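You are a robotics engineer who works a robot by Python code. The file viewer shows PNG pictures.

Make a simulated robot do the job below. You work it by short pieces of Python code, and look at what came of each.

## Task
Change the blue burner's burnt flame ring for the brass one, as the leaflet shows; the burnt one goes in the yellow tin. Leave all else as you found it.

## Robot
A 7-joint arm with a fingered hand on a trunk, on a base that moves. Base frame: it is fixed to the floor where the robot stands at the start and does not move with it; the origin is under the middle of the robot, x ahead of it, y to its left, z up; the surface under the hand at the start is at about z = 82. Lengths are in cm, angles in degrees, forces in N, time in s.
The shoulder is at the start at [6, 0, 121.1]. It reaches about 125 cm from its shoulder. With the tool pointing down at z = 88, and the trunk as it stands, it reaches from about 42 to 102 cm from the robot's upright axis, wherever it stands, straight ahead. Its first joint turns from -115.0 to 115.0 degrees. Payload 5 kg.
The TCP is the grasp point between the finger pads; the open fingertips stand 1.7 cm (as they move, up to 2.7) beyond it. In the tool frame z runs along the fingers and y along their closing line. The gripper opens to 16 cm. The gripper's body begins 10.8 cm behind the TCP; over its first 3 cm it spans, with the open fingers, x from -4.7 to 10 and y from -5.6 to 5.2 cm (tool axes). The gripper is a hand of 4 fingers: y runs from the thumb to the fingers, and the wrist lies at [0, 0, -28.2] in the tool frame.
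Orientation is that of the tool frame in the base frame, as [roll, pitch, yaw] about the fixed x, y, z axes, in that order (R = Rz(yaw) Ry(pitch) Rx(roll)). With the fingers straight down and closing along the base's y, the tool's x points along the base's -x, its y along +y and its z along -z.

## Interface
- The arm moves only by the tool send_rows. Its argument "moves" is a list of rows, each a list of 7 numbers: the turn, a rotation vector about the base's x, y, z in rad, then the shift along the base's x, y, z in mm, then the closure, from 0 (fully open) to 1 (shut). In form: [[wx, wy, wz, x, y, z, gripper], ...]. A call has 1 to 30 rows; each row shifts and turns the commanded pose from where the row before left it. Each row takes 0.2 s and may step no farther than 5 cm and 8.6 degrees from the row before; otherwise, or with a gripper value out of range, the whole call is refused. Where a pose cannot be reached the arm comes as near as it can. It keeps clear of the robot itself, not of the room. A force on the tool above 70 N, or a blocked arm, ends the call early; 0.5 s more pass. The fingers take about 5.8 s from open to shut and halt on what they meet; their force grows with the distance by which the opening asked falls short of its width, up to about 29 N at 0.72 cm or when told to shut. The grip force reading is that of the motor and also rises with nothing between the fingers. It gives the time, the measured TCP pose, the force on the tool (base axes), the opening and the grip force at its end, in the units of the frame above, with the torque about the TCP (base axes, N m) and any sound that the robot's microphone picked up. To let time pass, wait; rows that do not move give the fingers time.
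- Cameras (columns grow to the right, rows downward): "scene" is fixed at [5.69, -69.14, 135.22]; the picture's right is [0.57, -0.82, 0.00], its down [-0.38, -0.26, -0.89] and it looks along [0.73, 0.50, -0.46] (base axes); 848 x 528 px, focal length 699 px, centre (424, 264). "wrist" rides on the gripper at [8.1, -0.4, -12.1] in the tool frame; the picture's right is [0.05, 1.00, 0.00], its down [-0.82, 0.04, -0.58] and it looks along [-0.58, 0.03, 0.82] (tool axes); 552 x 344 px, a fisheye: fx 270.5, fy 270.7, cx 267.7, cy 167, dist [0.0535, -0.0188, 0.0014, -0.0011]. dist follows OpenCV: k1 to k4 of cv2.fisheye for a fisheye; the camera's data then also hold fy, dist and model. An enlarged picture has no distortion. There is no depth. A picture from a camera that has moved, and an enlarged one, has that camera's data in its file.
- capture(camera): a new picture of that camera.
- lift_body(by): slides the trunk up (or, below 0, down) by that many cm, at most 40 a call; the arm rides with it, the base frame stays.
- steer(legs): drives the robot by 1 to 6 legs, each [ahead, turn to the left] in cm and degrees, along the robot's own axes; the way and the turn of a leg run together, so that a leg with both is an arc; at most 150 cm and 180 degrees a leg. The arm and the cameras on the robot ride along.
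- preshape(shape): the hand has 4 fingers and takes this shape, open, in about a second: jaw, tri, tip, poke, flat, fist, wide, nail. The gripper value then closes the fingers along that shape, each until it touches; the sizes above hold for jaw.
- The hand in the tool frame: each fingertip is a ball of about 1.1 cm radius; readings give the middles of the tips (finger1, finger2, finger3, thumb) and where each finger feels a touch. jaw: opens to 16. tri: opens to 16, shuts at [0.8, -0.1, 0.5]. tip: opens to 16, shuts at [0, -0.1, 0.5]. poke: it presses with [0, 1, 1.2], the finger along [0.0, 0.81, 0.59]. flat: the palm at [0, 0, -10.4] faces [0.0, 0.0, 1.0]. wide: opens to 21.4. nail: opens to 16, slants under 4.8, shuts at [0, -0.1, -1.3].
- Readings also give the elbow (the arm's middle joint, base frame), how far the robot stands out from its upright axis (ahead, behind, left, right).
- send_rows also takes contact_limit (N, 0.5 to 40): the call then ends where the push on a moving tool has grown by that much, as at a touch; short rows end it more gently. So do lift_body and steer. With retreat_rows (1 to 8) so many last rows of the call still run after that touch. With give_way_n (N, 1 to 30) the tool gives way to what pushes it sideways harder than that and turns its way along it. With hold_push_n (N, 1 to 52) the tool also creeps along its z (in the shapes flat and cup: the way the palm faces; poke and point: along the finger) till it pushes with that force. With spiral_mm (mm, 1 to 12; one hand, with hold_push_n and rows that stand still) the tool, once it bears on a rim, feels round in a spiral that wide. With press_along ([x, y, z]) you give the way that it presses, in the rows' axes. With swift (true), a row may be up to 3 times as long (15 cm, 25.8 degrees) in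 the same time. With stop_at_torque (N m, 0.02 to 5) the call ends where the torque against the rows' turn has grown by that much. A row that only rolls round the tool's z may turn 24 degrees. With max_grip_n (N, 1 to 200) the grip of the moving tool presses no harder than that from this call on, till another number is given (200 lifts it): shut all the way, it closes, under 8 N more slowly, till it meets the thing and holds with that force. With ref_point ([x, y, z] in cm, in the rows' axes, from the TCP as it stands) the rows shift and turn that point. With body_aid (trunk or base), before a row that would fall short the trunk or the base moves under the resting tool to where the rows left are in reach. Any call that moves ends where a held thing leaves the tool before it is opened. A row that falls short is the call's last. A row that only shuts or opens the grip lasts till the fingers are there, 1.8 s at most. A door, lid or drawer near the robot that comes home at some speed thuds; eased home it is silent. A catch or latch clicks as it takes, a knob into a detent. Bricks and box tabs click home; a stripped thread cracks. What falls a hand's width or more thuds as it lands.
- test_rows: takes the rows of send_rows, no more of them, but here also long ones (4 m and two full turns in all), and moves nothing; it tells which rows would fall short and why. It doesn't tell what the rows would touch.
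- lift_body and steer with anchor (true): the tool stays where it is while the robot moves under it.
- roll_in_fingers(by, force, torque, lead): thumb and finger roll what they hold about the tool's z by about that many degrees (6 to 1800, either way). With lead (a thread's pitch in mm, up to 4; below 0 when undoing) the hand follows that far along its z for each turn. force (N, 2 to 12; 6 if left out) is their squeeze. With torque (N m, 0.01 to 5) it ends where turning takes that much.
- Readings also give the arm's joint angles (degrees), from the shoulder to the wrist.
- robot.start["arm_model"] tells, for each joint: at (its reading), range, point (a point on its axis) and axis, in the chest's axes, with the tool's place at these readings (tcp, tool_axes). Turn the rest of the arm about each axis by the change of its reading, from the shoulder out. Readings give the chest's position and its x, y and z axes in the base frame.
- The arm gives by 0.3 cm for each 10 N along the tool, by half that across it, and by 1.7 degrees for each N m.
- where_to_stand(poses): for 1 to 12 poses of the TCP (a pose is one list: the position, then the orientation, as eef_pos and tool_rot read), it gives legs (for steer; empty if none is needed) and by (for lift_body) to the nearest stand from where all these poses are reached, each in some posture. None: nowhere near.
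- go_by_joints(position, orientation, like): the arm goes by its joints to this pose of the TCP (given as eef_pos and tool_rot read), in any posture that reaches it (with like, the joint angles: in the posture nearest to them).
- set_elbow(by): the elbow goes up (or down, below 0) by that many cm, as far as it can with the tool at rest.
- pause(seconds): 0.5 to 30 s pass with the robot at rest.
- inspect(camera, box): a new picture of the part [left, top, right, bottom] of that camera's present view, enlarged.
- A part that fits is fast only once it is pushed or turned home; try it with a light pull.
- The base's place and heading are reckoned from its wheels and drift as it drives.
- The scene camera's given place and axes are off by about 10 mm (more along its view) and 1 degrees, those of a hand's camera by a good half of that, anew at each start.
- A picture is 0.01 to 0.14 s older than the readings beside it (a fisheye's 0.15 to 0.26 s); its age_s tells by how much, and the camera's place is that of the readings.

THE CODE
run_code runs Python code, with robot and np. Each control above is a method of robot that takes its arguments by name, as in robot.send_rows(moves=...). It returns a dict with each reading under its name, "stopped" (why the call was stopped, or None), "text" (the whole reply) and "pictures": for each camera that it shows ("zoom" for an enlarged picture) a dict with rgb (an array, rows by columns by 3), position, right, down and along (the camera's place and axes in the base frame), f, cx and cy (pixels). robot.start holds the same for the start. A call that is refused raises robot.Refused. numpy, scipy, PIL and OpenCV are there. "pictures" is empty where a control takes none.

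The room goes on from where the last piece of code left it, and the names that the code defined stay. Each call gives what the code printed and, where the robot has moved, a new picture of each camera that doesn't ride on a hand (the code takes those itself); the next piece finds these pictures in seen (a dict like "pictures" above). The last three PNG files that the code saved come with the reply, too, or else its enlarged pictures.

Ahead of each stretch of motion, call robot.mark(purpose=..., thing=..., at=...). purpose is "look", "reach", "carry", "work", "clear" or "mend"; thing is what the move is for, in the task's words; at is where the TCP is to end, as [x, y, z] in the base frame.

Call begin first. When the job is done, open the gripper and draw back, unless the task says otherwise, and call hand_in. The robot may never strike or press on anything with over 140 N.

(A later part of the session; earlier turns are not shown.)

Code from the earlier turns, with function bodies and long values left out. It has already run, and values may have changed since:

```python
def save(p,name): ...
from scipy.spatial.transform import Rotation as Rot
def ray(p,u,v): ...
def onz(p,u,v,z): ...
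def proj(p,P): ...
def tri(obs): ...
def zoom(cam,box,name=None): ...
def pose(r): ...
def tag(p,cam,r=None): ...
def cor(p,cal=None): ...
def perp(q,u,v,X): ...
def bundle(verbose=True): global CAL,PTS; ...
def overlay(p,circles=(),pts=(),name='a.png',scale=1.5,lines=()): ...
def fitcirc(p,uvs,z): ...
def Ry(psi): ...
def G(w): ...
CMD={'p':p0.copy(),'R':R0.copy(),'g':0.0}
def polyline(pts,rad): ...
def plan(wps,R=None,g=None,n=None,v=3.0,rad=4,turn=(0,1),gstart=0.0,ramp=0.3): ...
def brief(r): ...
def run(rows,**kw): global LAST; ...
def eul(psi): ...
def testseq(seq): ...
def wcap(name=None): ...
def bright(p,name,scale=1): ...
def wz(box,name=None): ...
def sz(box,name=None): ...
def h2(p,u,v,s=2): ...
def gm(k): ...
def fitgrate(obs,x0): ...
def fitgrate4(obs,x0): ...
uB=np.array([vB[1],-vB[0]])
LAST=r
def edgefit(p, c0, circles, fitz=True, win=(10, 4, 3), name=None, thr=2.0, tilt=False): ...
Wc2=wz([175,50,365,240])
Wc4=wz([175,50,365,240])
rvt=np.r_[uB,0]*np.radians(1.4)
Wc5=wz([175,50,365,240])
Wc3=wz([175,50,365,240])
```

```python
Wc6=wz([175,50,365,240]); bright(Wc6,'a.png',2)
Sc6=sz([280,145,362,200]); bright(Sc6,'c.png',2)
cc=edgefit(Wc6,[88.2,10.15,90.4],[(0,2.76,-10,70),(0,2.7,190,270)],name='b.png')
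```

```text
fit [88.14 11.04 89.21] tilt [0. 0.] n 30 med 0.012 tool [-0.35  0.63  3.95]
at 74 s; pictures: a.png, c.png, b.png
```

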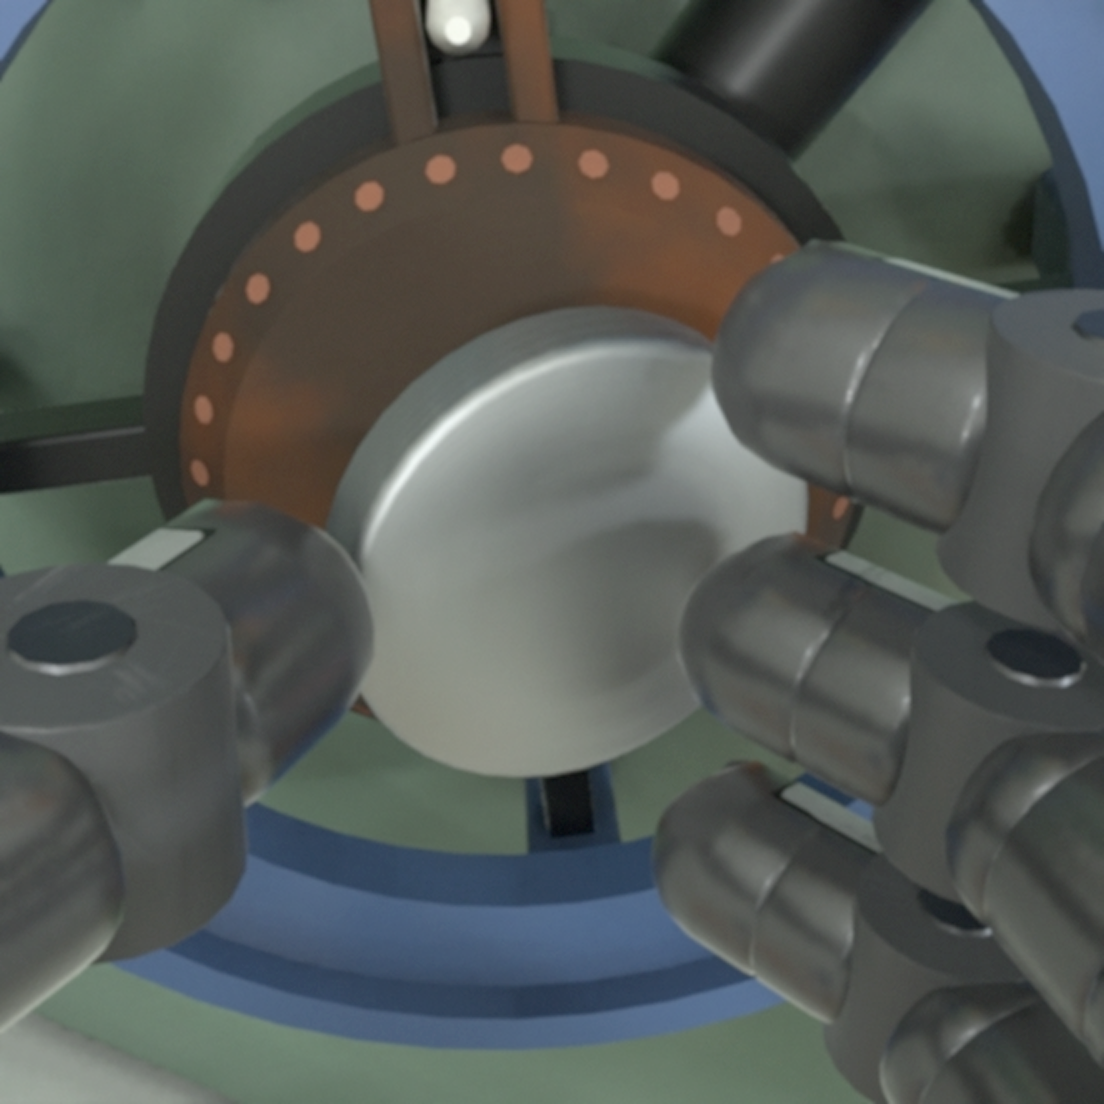

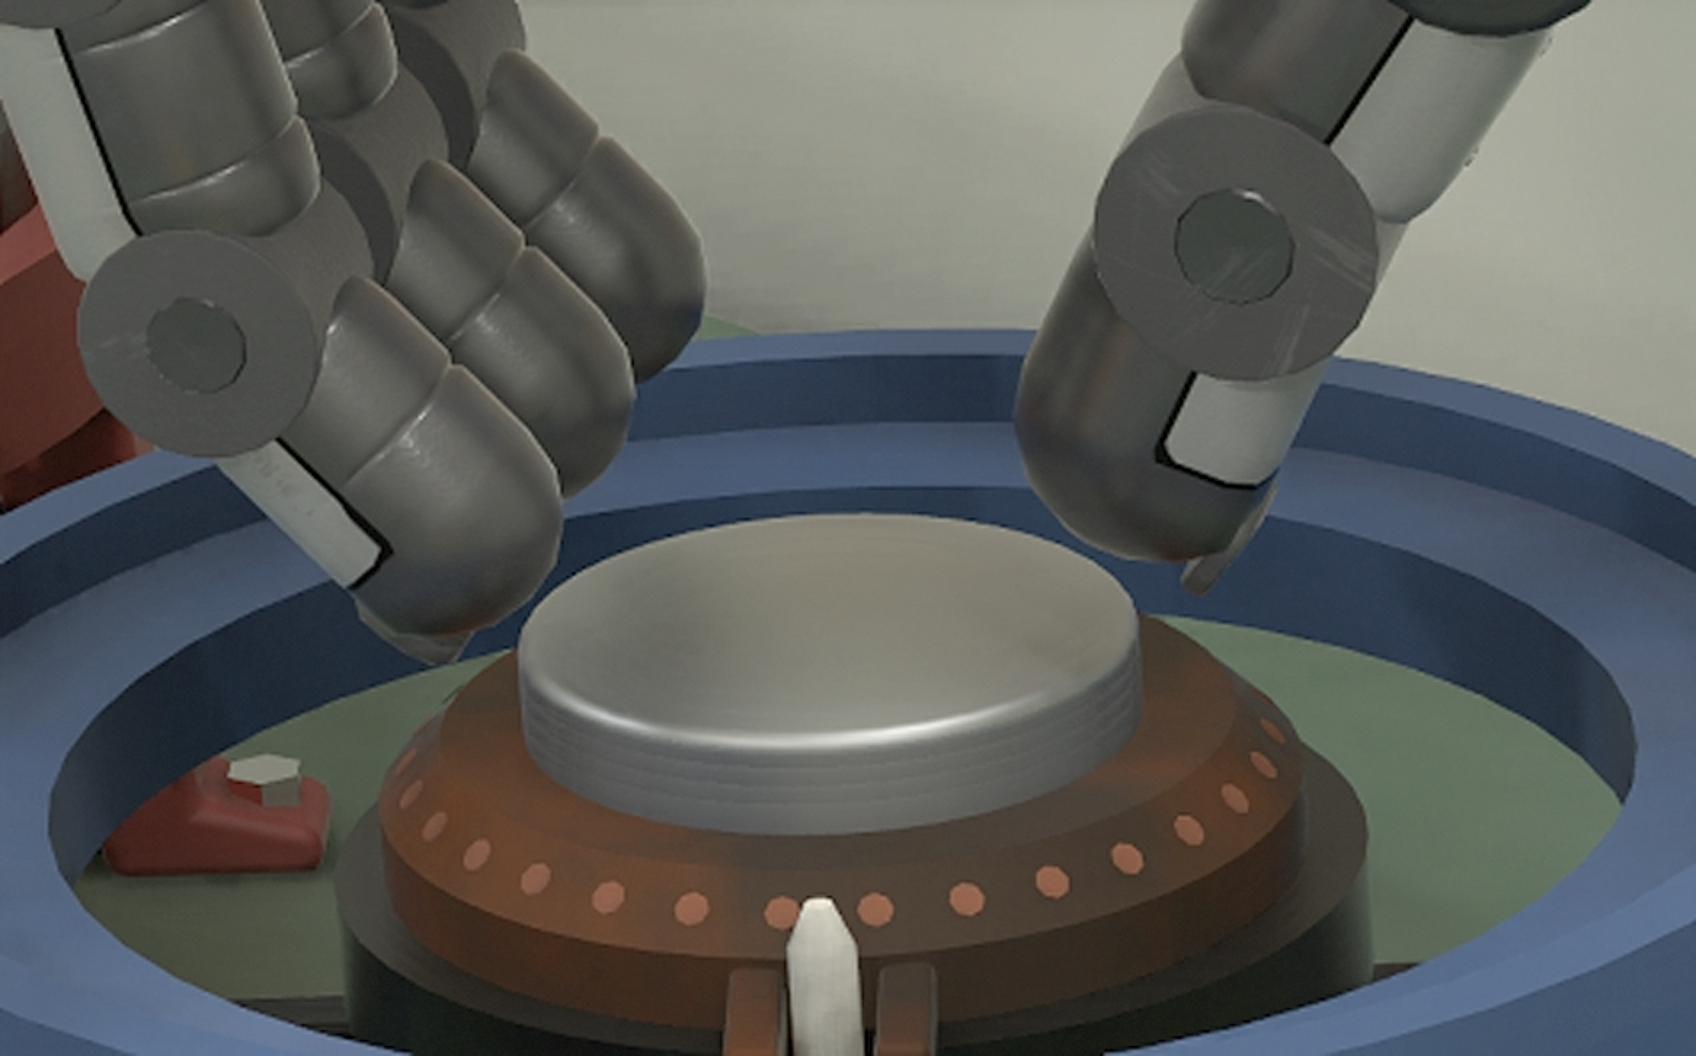

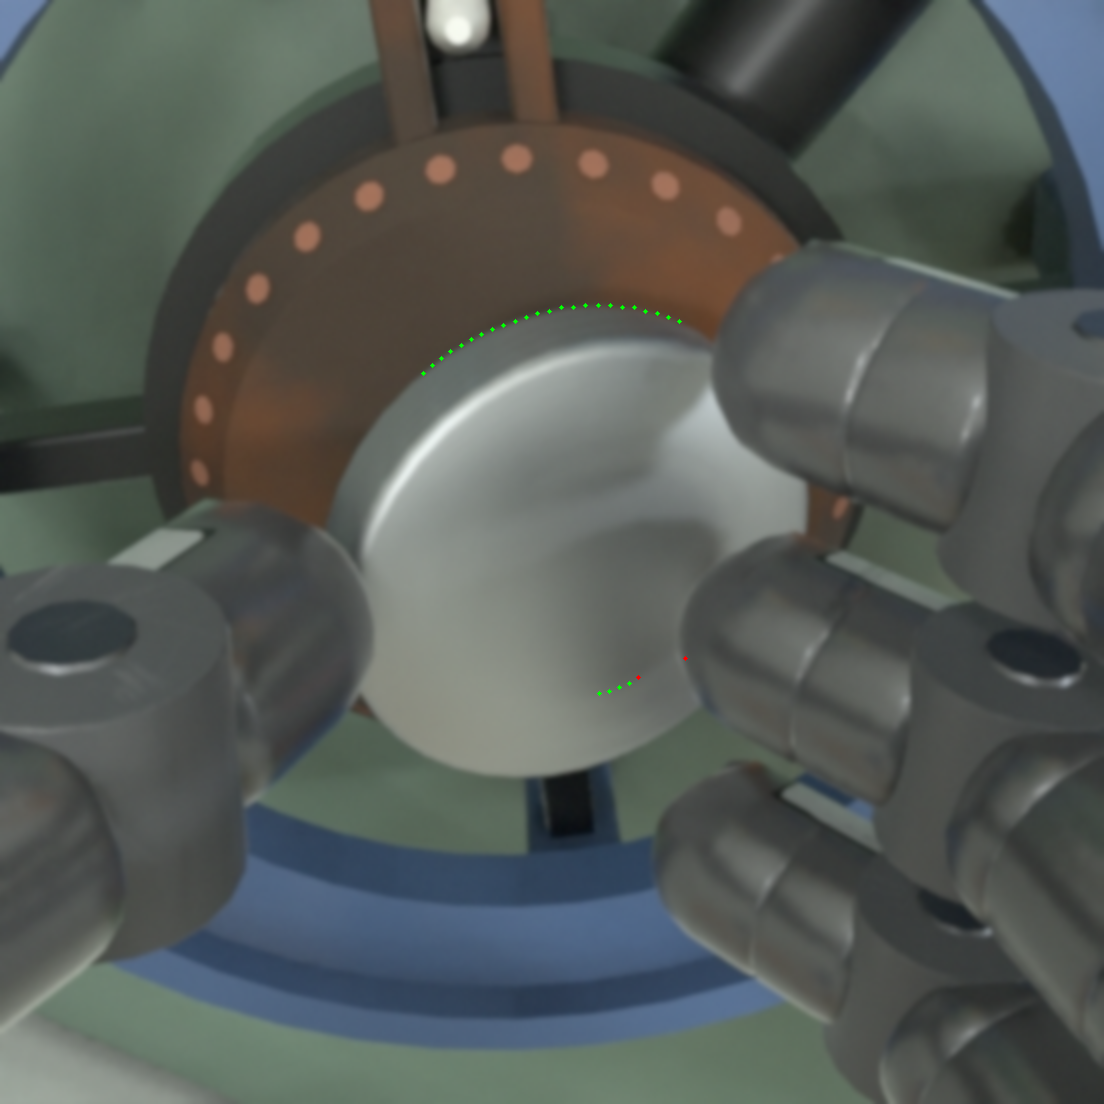

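```python
robot.mark(purpose='mend',thing="blue burner's cap",at=[88.96,8.83,91.1])
r=robot.preshape(shape='tip'); LAST=r; CMD['g']=0; brief(r)
def Rroll(psi,rho):
    u=np.array([np.cos(np.radians(psi)),np.sin(np.radians(psi)),0]); return Rot.from_rotvec(u*np.radians(rho)).as_matrix()@Ry(psi)
r=run(plan([[88.96,8.83,92.2]],Rroll(30,1.1),G(9.2),n=13))
Wc7=wz([175,30,385,240]); bright(Wc7,'a.png',2)
Sc7=sz([255,150,385,215]); bright(Sc7,'c.png',2)
cc=edgefit(Wc7,[88.2,10.2,90.5],[(0,2.76,-80,140),(0,2.7,190,270)],name='b.png')
```

```text
clock: 74.8 | eef_pos: [88.26, 10.16, 93.12] | tool_rot: [177.4, -0.2, -150.0] | ft_force: [-0.4, 0.0, 0.6] | torque: [0.0, 0.03, 0.05] | width: 15.93 | grasp_force: 0.0 | shape: tip | fingertips: [[3.04, 12.11, -1.08], [0.0, 8.83, 0.58], [-2.97, 12.13, -1.24], [-0.01, -9.0, 0.5]] | joint angles: [9.3, 59.7, 28.9, 70.4, -26.8, 57.7, -98.1] | chest position: [0.07, 0.02, 121.19]
clock: 79.4 | eef_pos: [88.93, 8.79, 92.21] | tool_rot: [178.9, 0.0, -149.9] | ft_force: [-0.6, 1.0, -0.4] | torque: [-0.03, -0.04, 0.0] | width: 9.29 | grasp_force: 0.1 | shape: tip | fingertips: [[3.04, 12.11, -1.08], [0.06, 5.65, 0.61], [-3.07, 12.46, -1.53], [0.01, -5.89, 0.44]] | joint angles: [9.2, 60.3, 27.9, 69.8, -27.8, 56.9, -98.3] | joints allow a turn about the tool's z of: [310.0, -90.0] | chest position: [0.06, 0.02, 121.19]
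  stopped: None  cmd [88.96  8.83 92.2 ]
fit [88.18 10.06 90.63] tilt [0. 0.] n 99 med 0.006 tool [0.01 1.44 1.61]
at 79 s; pictures: scene, a.png, c.png, b.png
```

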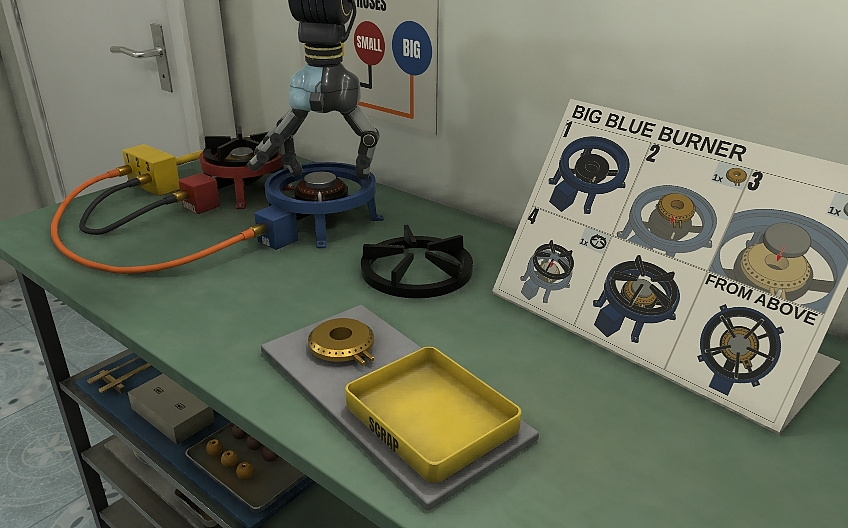

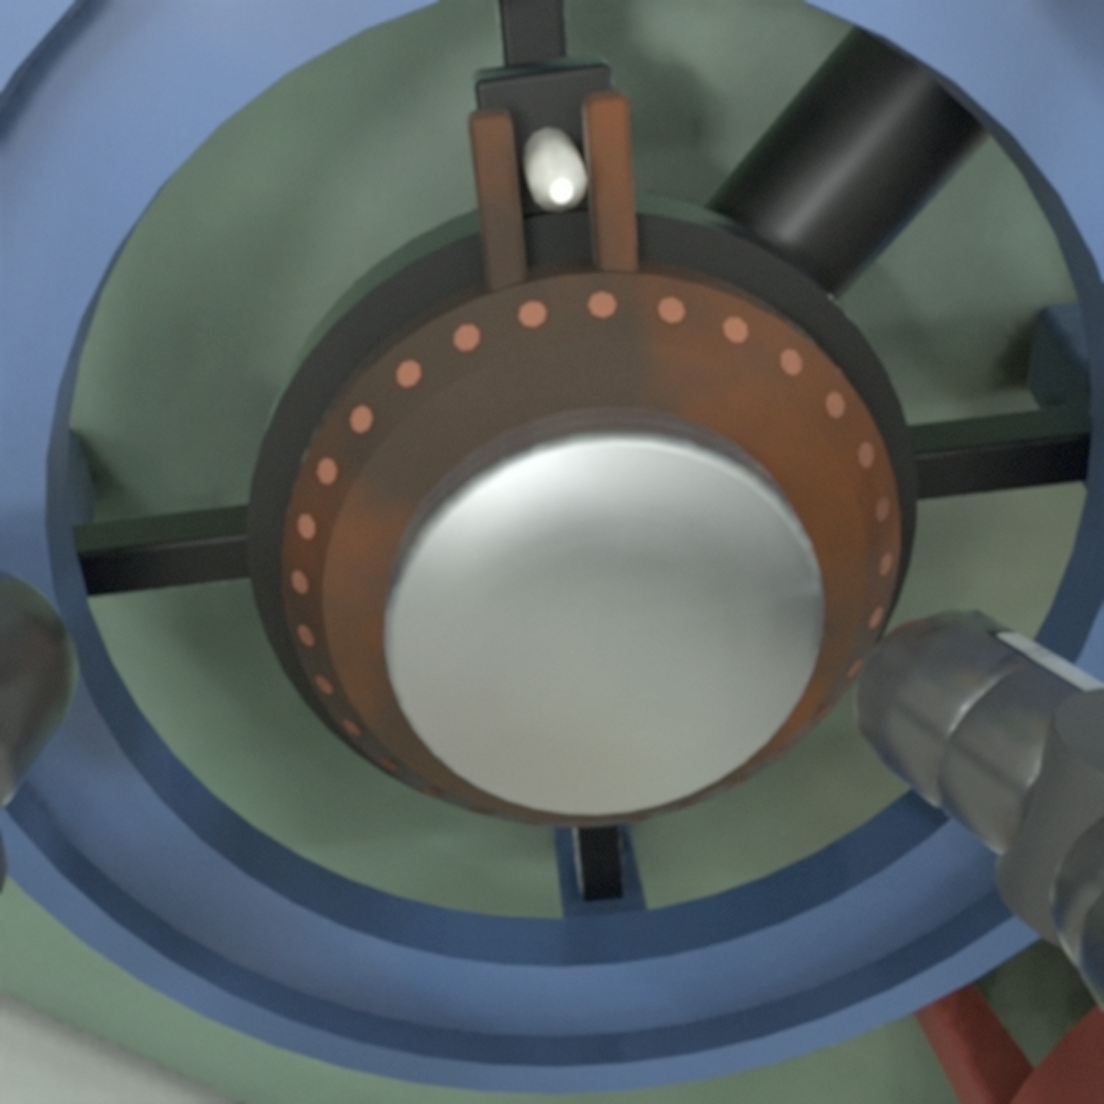

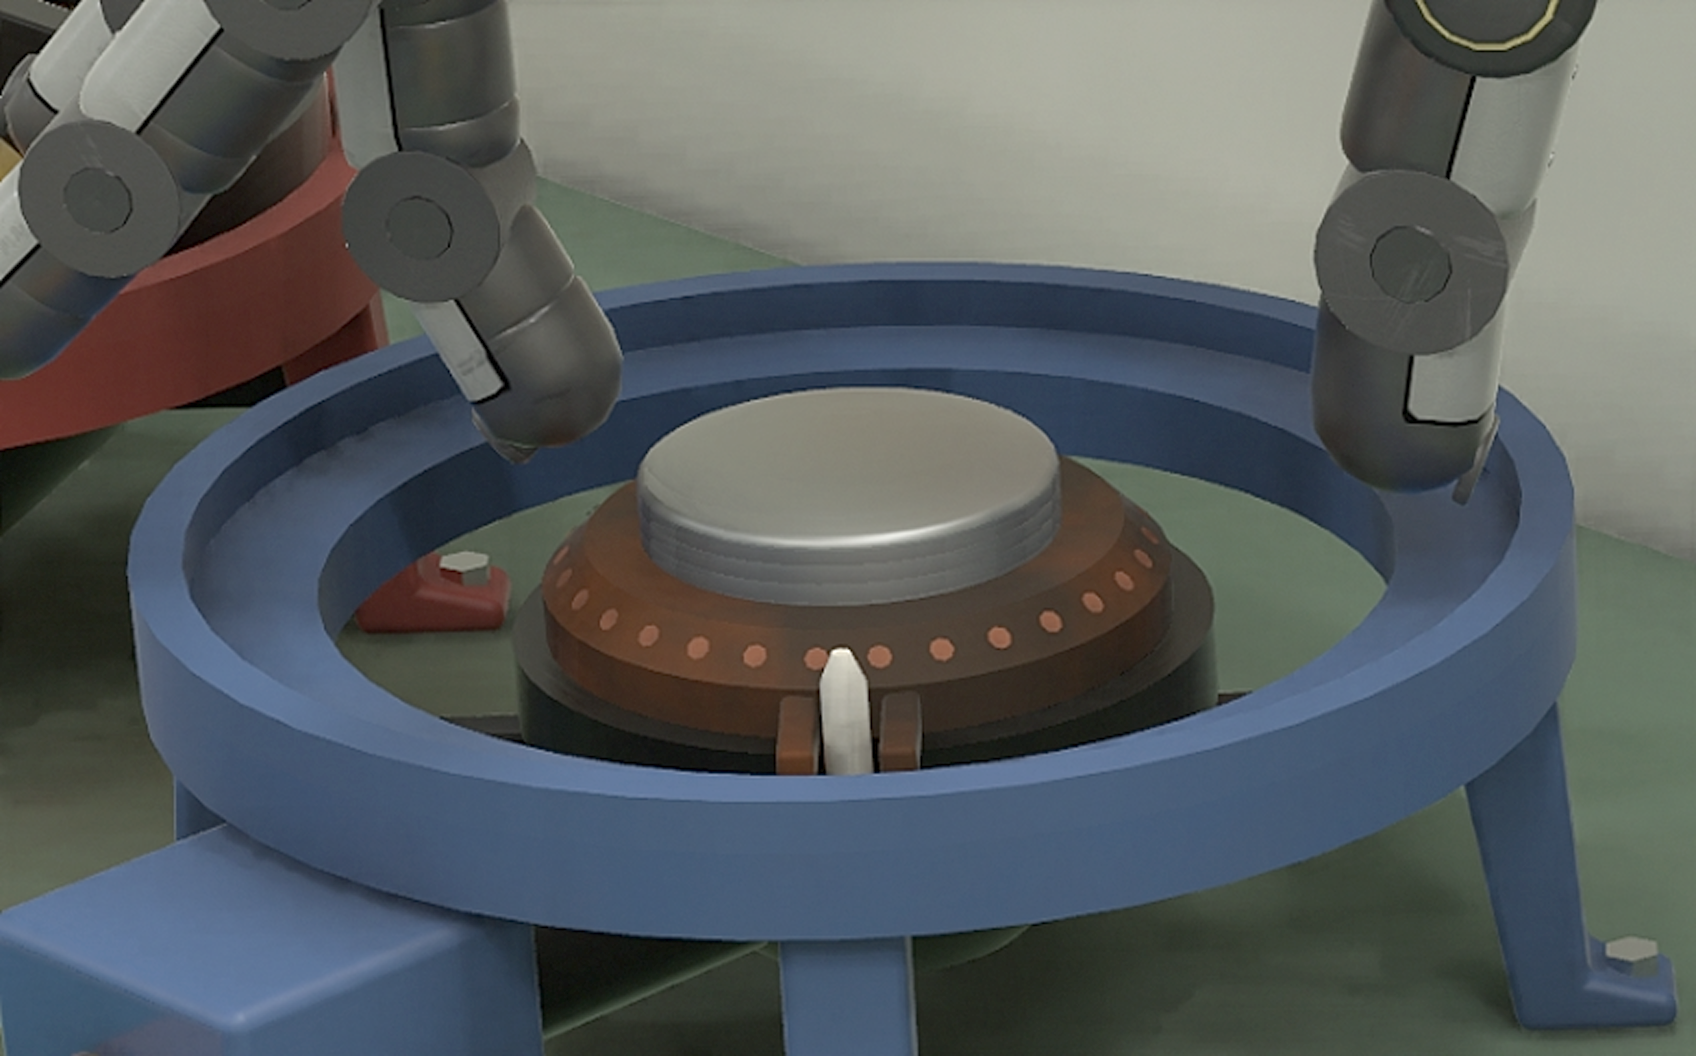

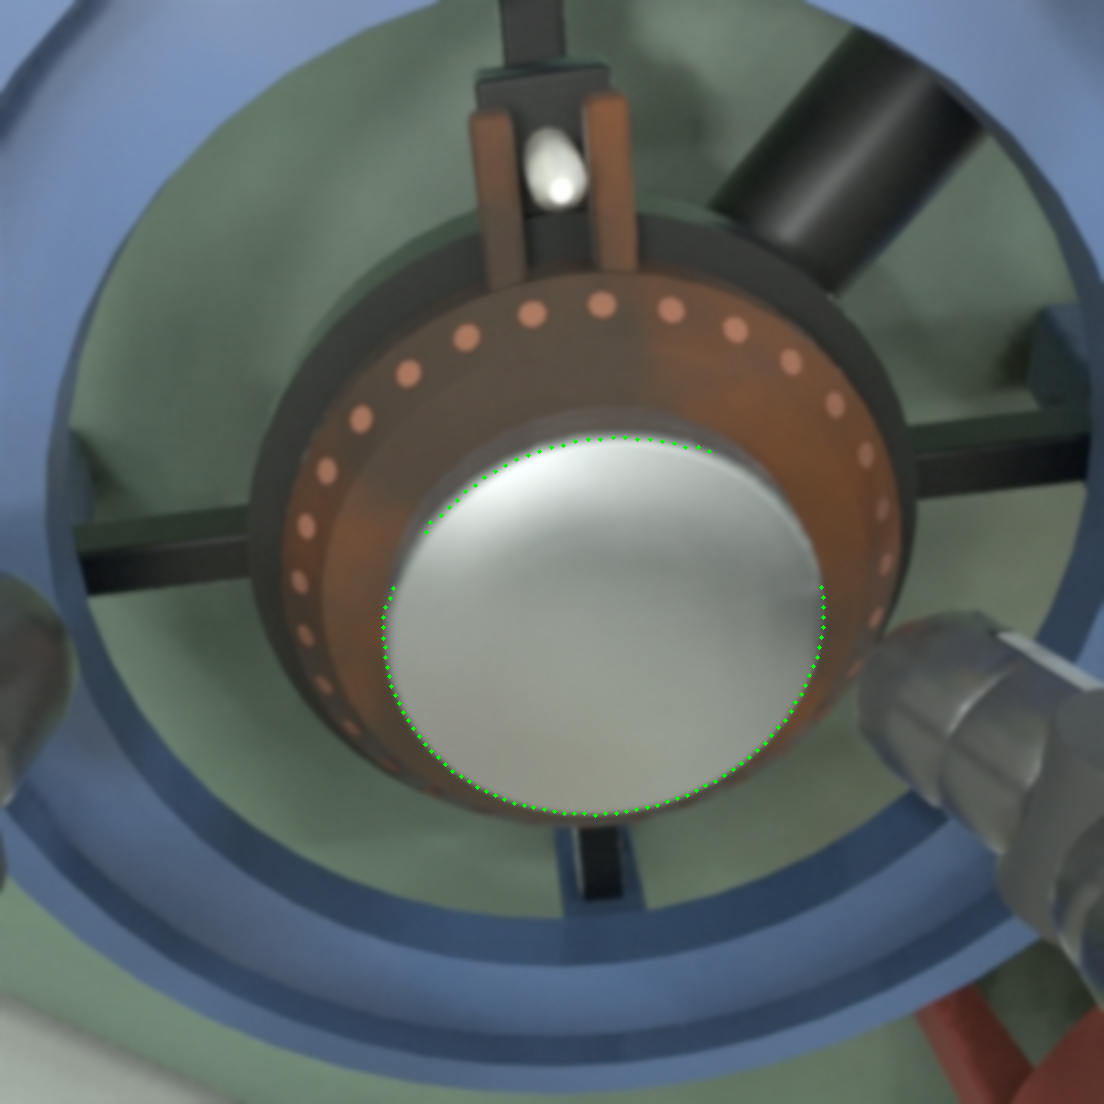

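```python
edgefit(Wc2,[88.2,10.1,90.55],[(0,2.76,-20,45),(0,2.7,220,280)],name='a.png')
edgefit(Wc5,[88.2,10.1,90.55],[(0,2.76,-30,80),(0,2.7,180,270)])
edgefit(Wc4,[88.2,10.1,90.55],[(0,2.76,-30,80),(0,2.7,180,270)])
edgefit(Wc7,[88.2,10.1,89.3],[(0,7.1,140,180),(0,7.1,240,300),(0,7.1,-20,70),(-.82,4.64,130,170),(-.82,4.64,260,330)],name='b.png')
edgefit(Wc7,[88.2,10.1,89.2],[(0,4.15,130,330)],win=(6,3),name='c.png')
```

```text
fit [88.23 10.07 90.83] tilt [0. 0.] n 41 med 0.005 tool [-0.26  0.04  0.49]
fit [88.2  10.04 90.69] tilt [0. 0.] n 65 med 0.006 tool [ 0.05 -0.04  0.48]
fit [88.04  9.96 90.55] tilt [0. 0.] n 63 med 0.006 tool [-0.03 -0.27  0.41]
fit [88.2   9.93 89.31] tilt [0. 0.] n 94 med 0.008 tool [0.06 1.3  2.92]
fit [88.19 10.   89.24] tilt [0. 0.] n 62 med 0.008 tool [0.04 1.36 2.99]
at 79 s; pictures: a.png, b.png, c.png
```

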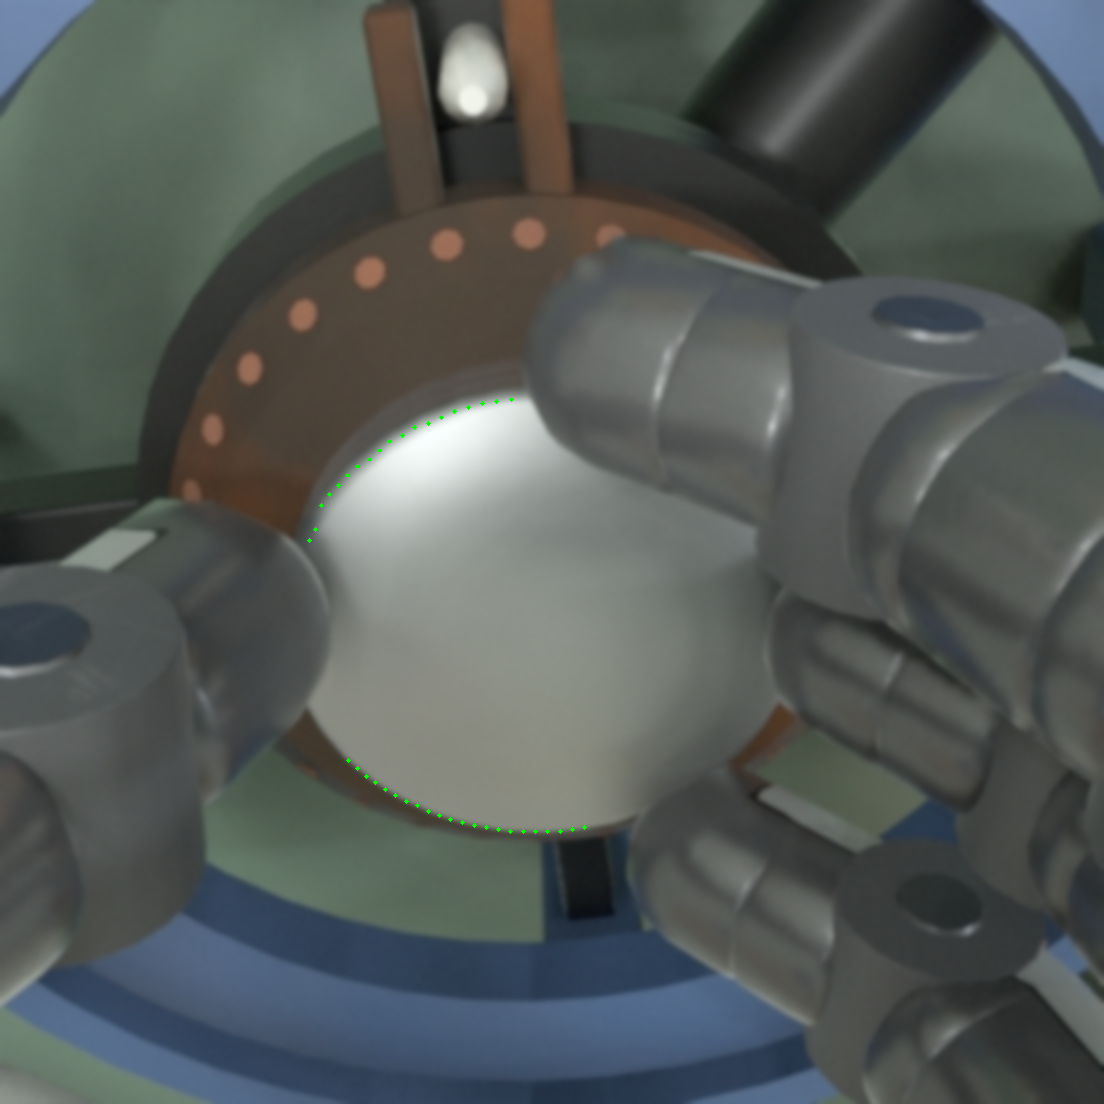

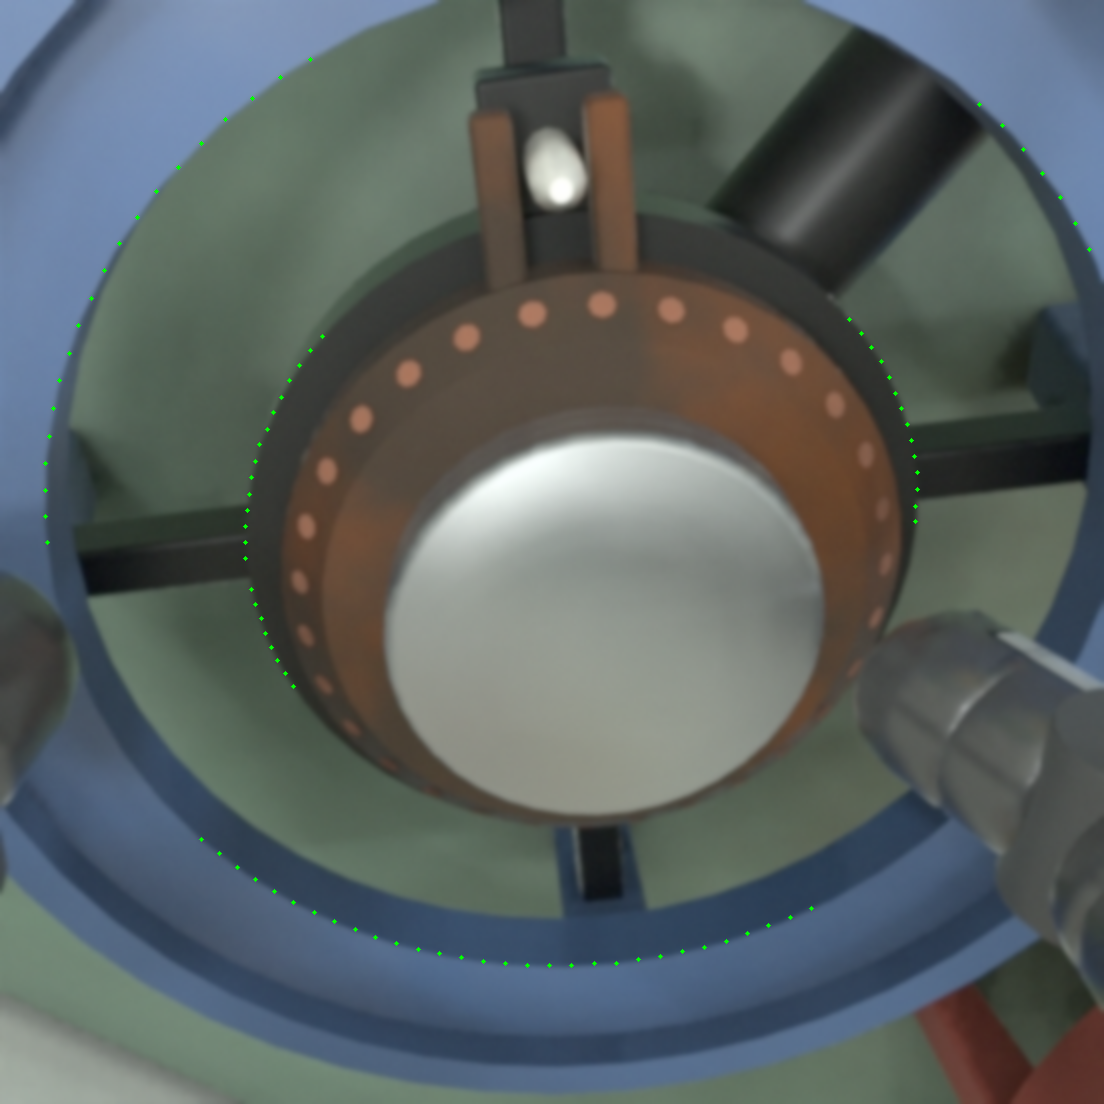

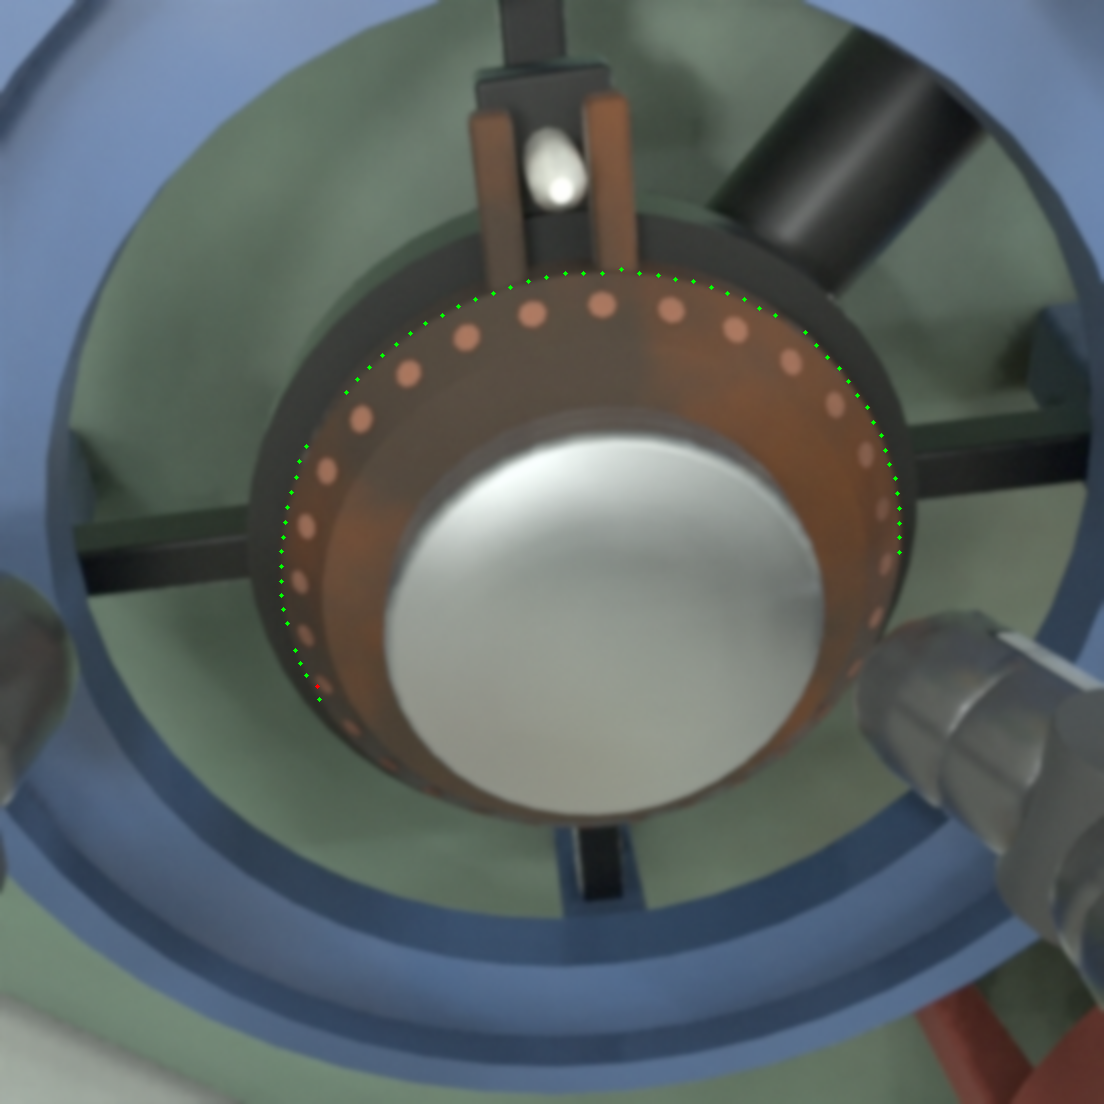

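```python
dv=np.r_[0.8*uB,-11.0]
r=run([[0,0,0,*(dv*k),G(9.2)] for k in (.25,.35,.27,.13)],contact_limit=4)
if not r['stopped']:
    r=run([[0,0,0,0,0,0,G(7.0)]],max_grip_n=8)
Wc8=wz([175,30,385,240]); bright(Wc8,'a.png',2)
Sc8=sz([255,150,385,215]); bright(Sc8,'c.png',2)
```

```text
clock: 80.6 | eef_pos: [88.99, 8.78, 91.0] | tool_rot: [178.9, -0.1, -149.9] | ft_force: [-0.3, 0.1, 0.1] | torque: [0.03, 0.0, -0.02] | width: 9.29 | grasp_force: 0.1 | shape: tip | fingertips: [[3.04, 12.11, -1.08], [0.06, 5.65, 0.61], [-3.07, 12.46, -1.53], [0.01, -5.89, 0.44]] | joint angles: [9.0, 61.2, 27.6, 69.6, -28.1, 56.3, -98.2] | joints allow a turn about the tool's z of: [310.0, -90.0] | chest position: [0.07, 0.02, 121.19]
  stopped: None  cmd [89.03  8.87 91.1 ]
clock: 85.8 | eef_pos: [89.03, 8.91, 91.14] | tool_rot: [178.7, -0.3, -149.9] | ft_force: [-1.0, 3.6, 1.3] | mean force: [-1.55, 2.83, 0.96] | torque: [0.08, 0.06, -0.02] | width: 7.5 | grasp_force: 4.7 | shape: tip | fingertips: [[3.0, 10.64, -0.19], [-0.01, 5.02, 0.6], [-3.07, 10.78, -0.36], [-0.05, -4.93, 0.45]] | touch: [-, [0.51, 4.83, 1.61], -, -] | joint angles: [9.1, 61.2, 27.8, 69.5, -27.9, 56.4, -98.3] | joints allow a turn about the tool's z of: [310.0, -90.0] | chest position: [0.05, 0.04, 121.19]
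  stopped: None  cmd [89.03  8.87 91.1 ]
at 86 s; pictures: scene, a.png, c.png
```

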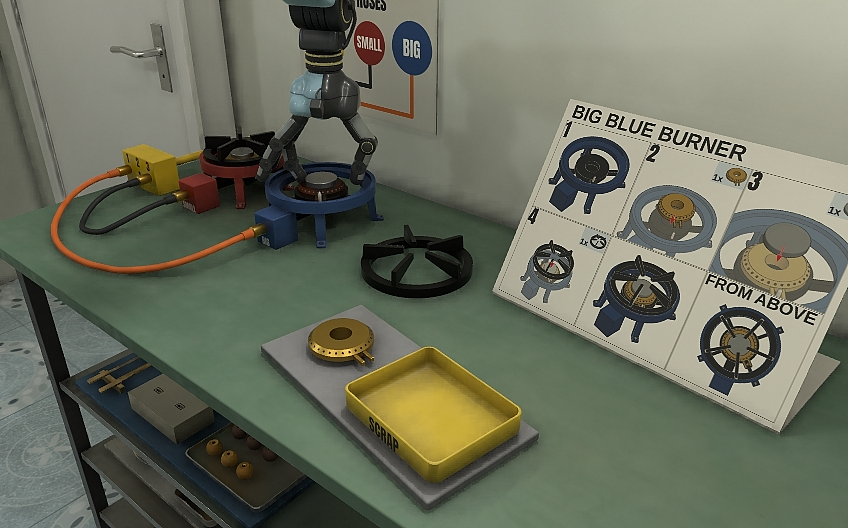

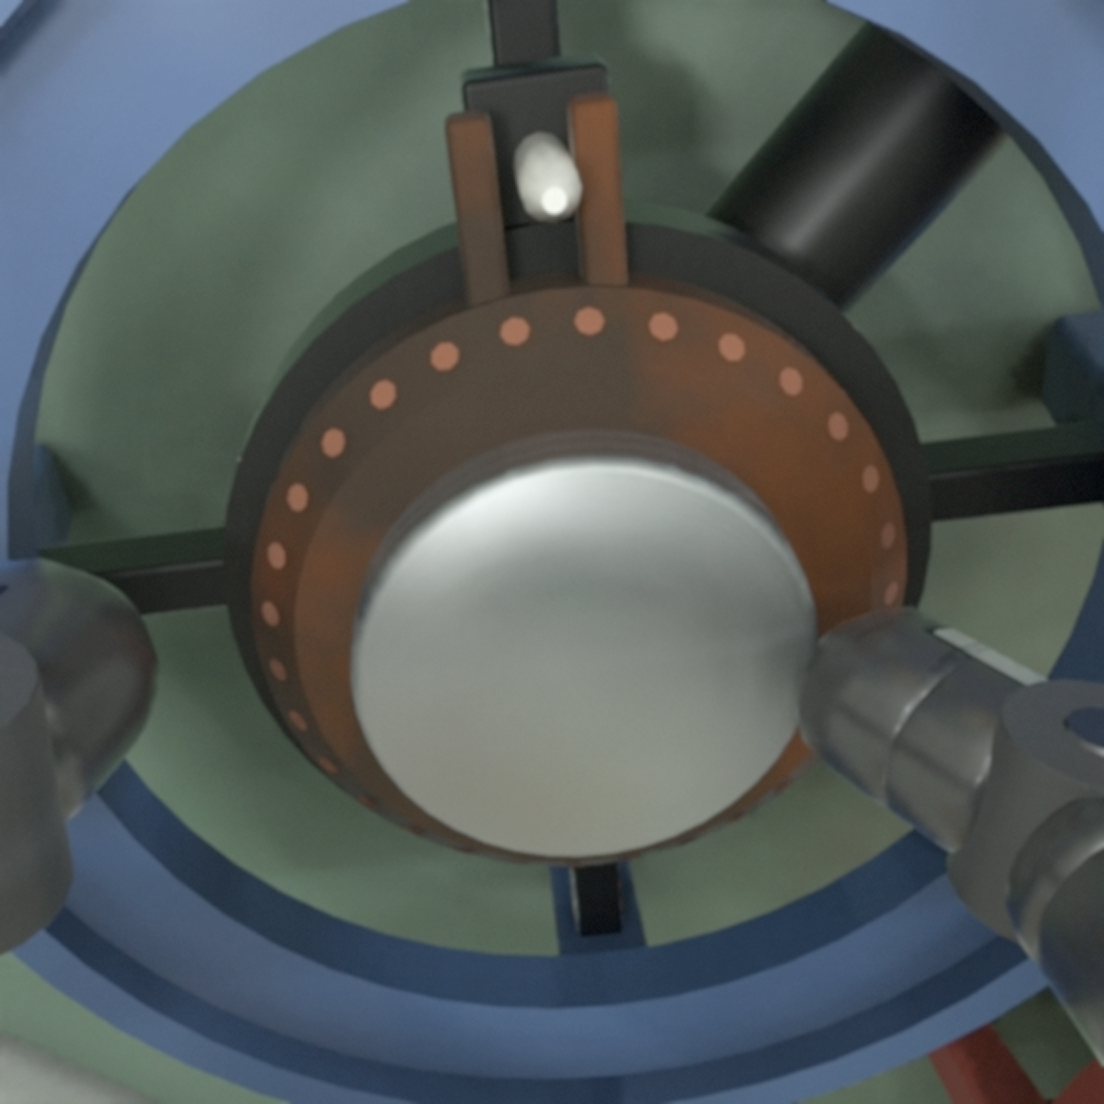

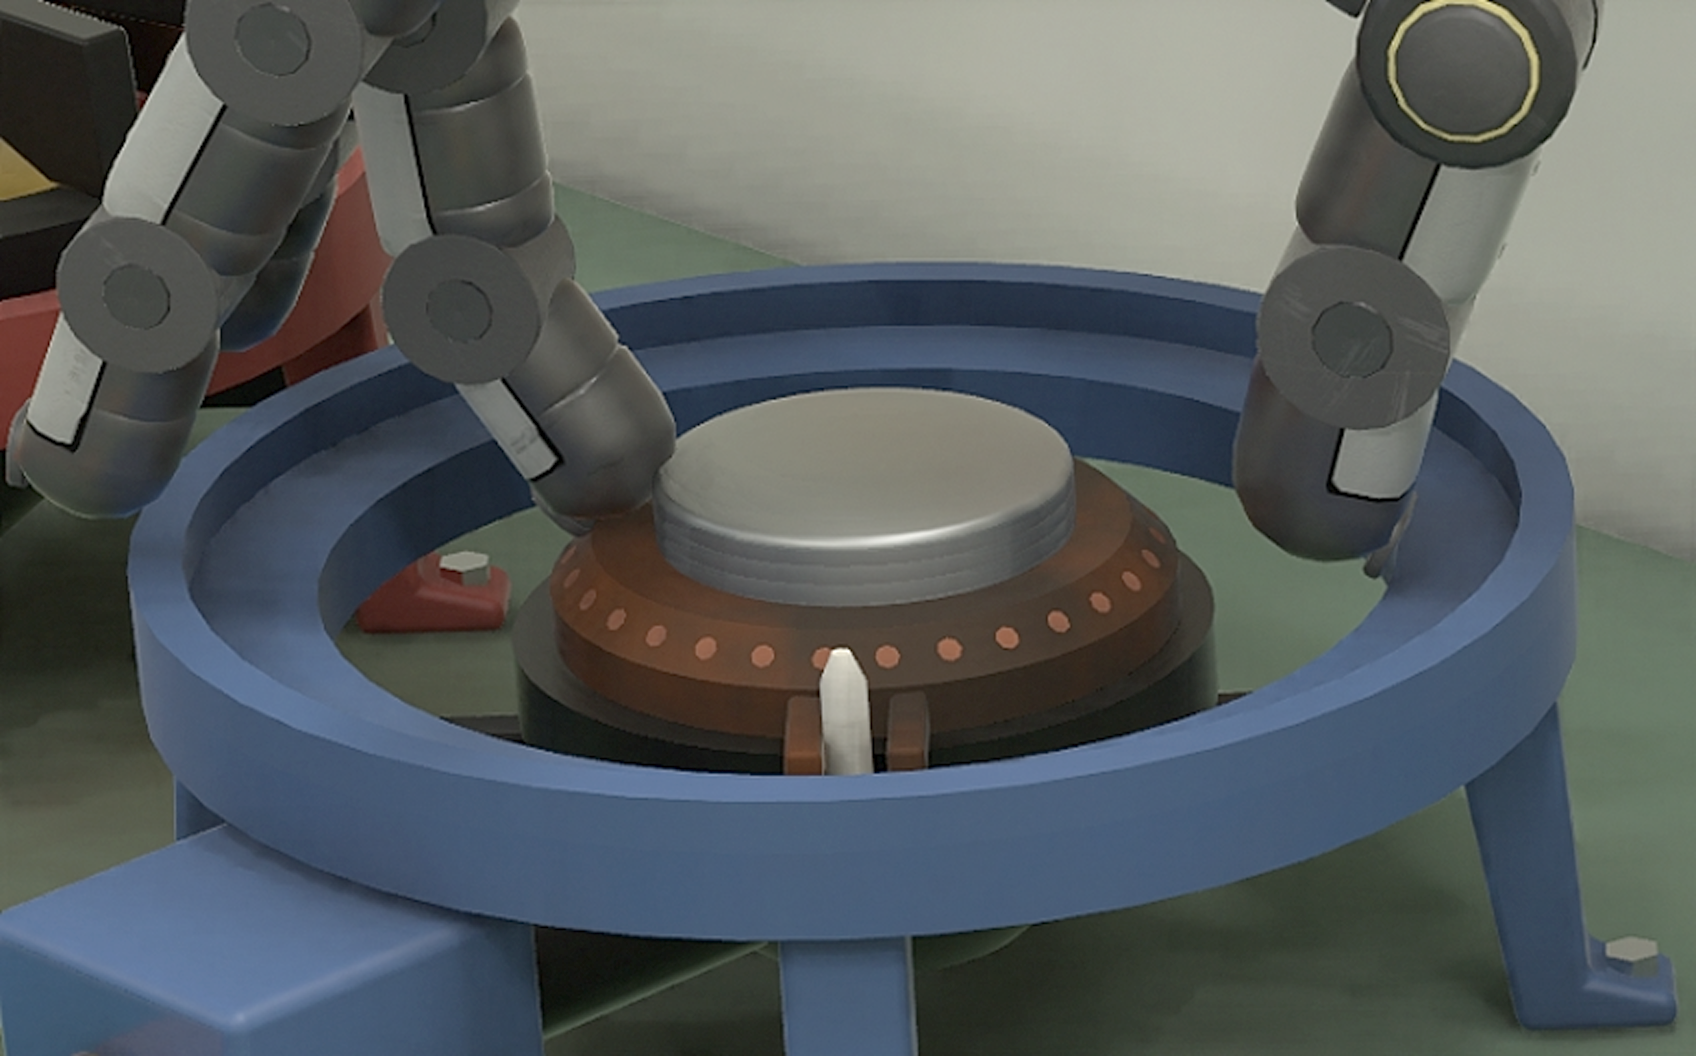

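```python
r=run([[0,0,0,0,0,0,1.0]],max_grip_n=10)
Wc8=wz([175,30,385,240]); bright(Wc8,'a.png',2)
Sc8=sz([255,150,385,215]); bright(Sc8,'c.png',2)
```

```text
clock: 91.0 | eef_pos: [89.03, 8.91, 91.14] | tool_rot: [178.7, -0.3, -149.9] | ft_force: [-1.8, 3.0, 1.3] | mean force: [-1.72, 3.24, 1.11] | torque: [0.1, 0.06, -0.02] | width: 7.5 | grasp_force: 5.2 | shape: tip | fingertips: [[3.02, 11.03, -0.44], [-0.01, 5.02, 0.6], [-3.07, 10.97, -0.25], [-0.05, -4.93, 0.45]] | touch: [-, [0.47, 4.84, 1.56], -, -] | joint angles: [9.1, 61.2, 27.8, 69.5, -27.9, 56.4, -98.3] | joints allow a turn about the tool's z of: [310.0, -90.0] | chest position: [0.05, 0.04, 121.19]
  stopped: None  cmd [89.03  8.87 91.1 ]
at 92 s; pictures: scene, a.png, c.png
```

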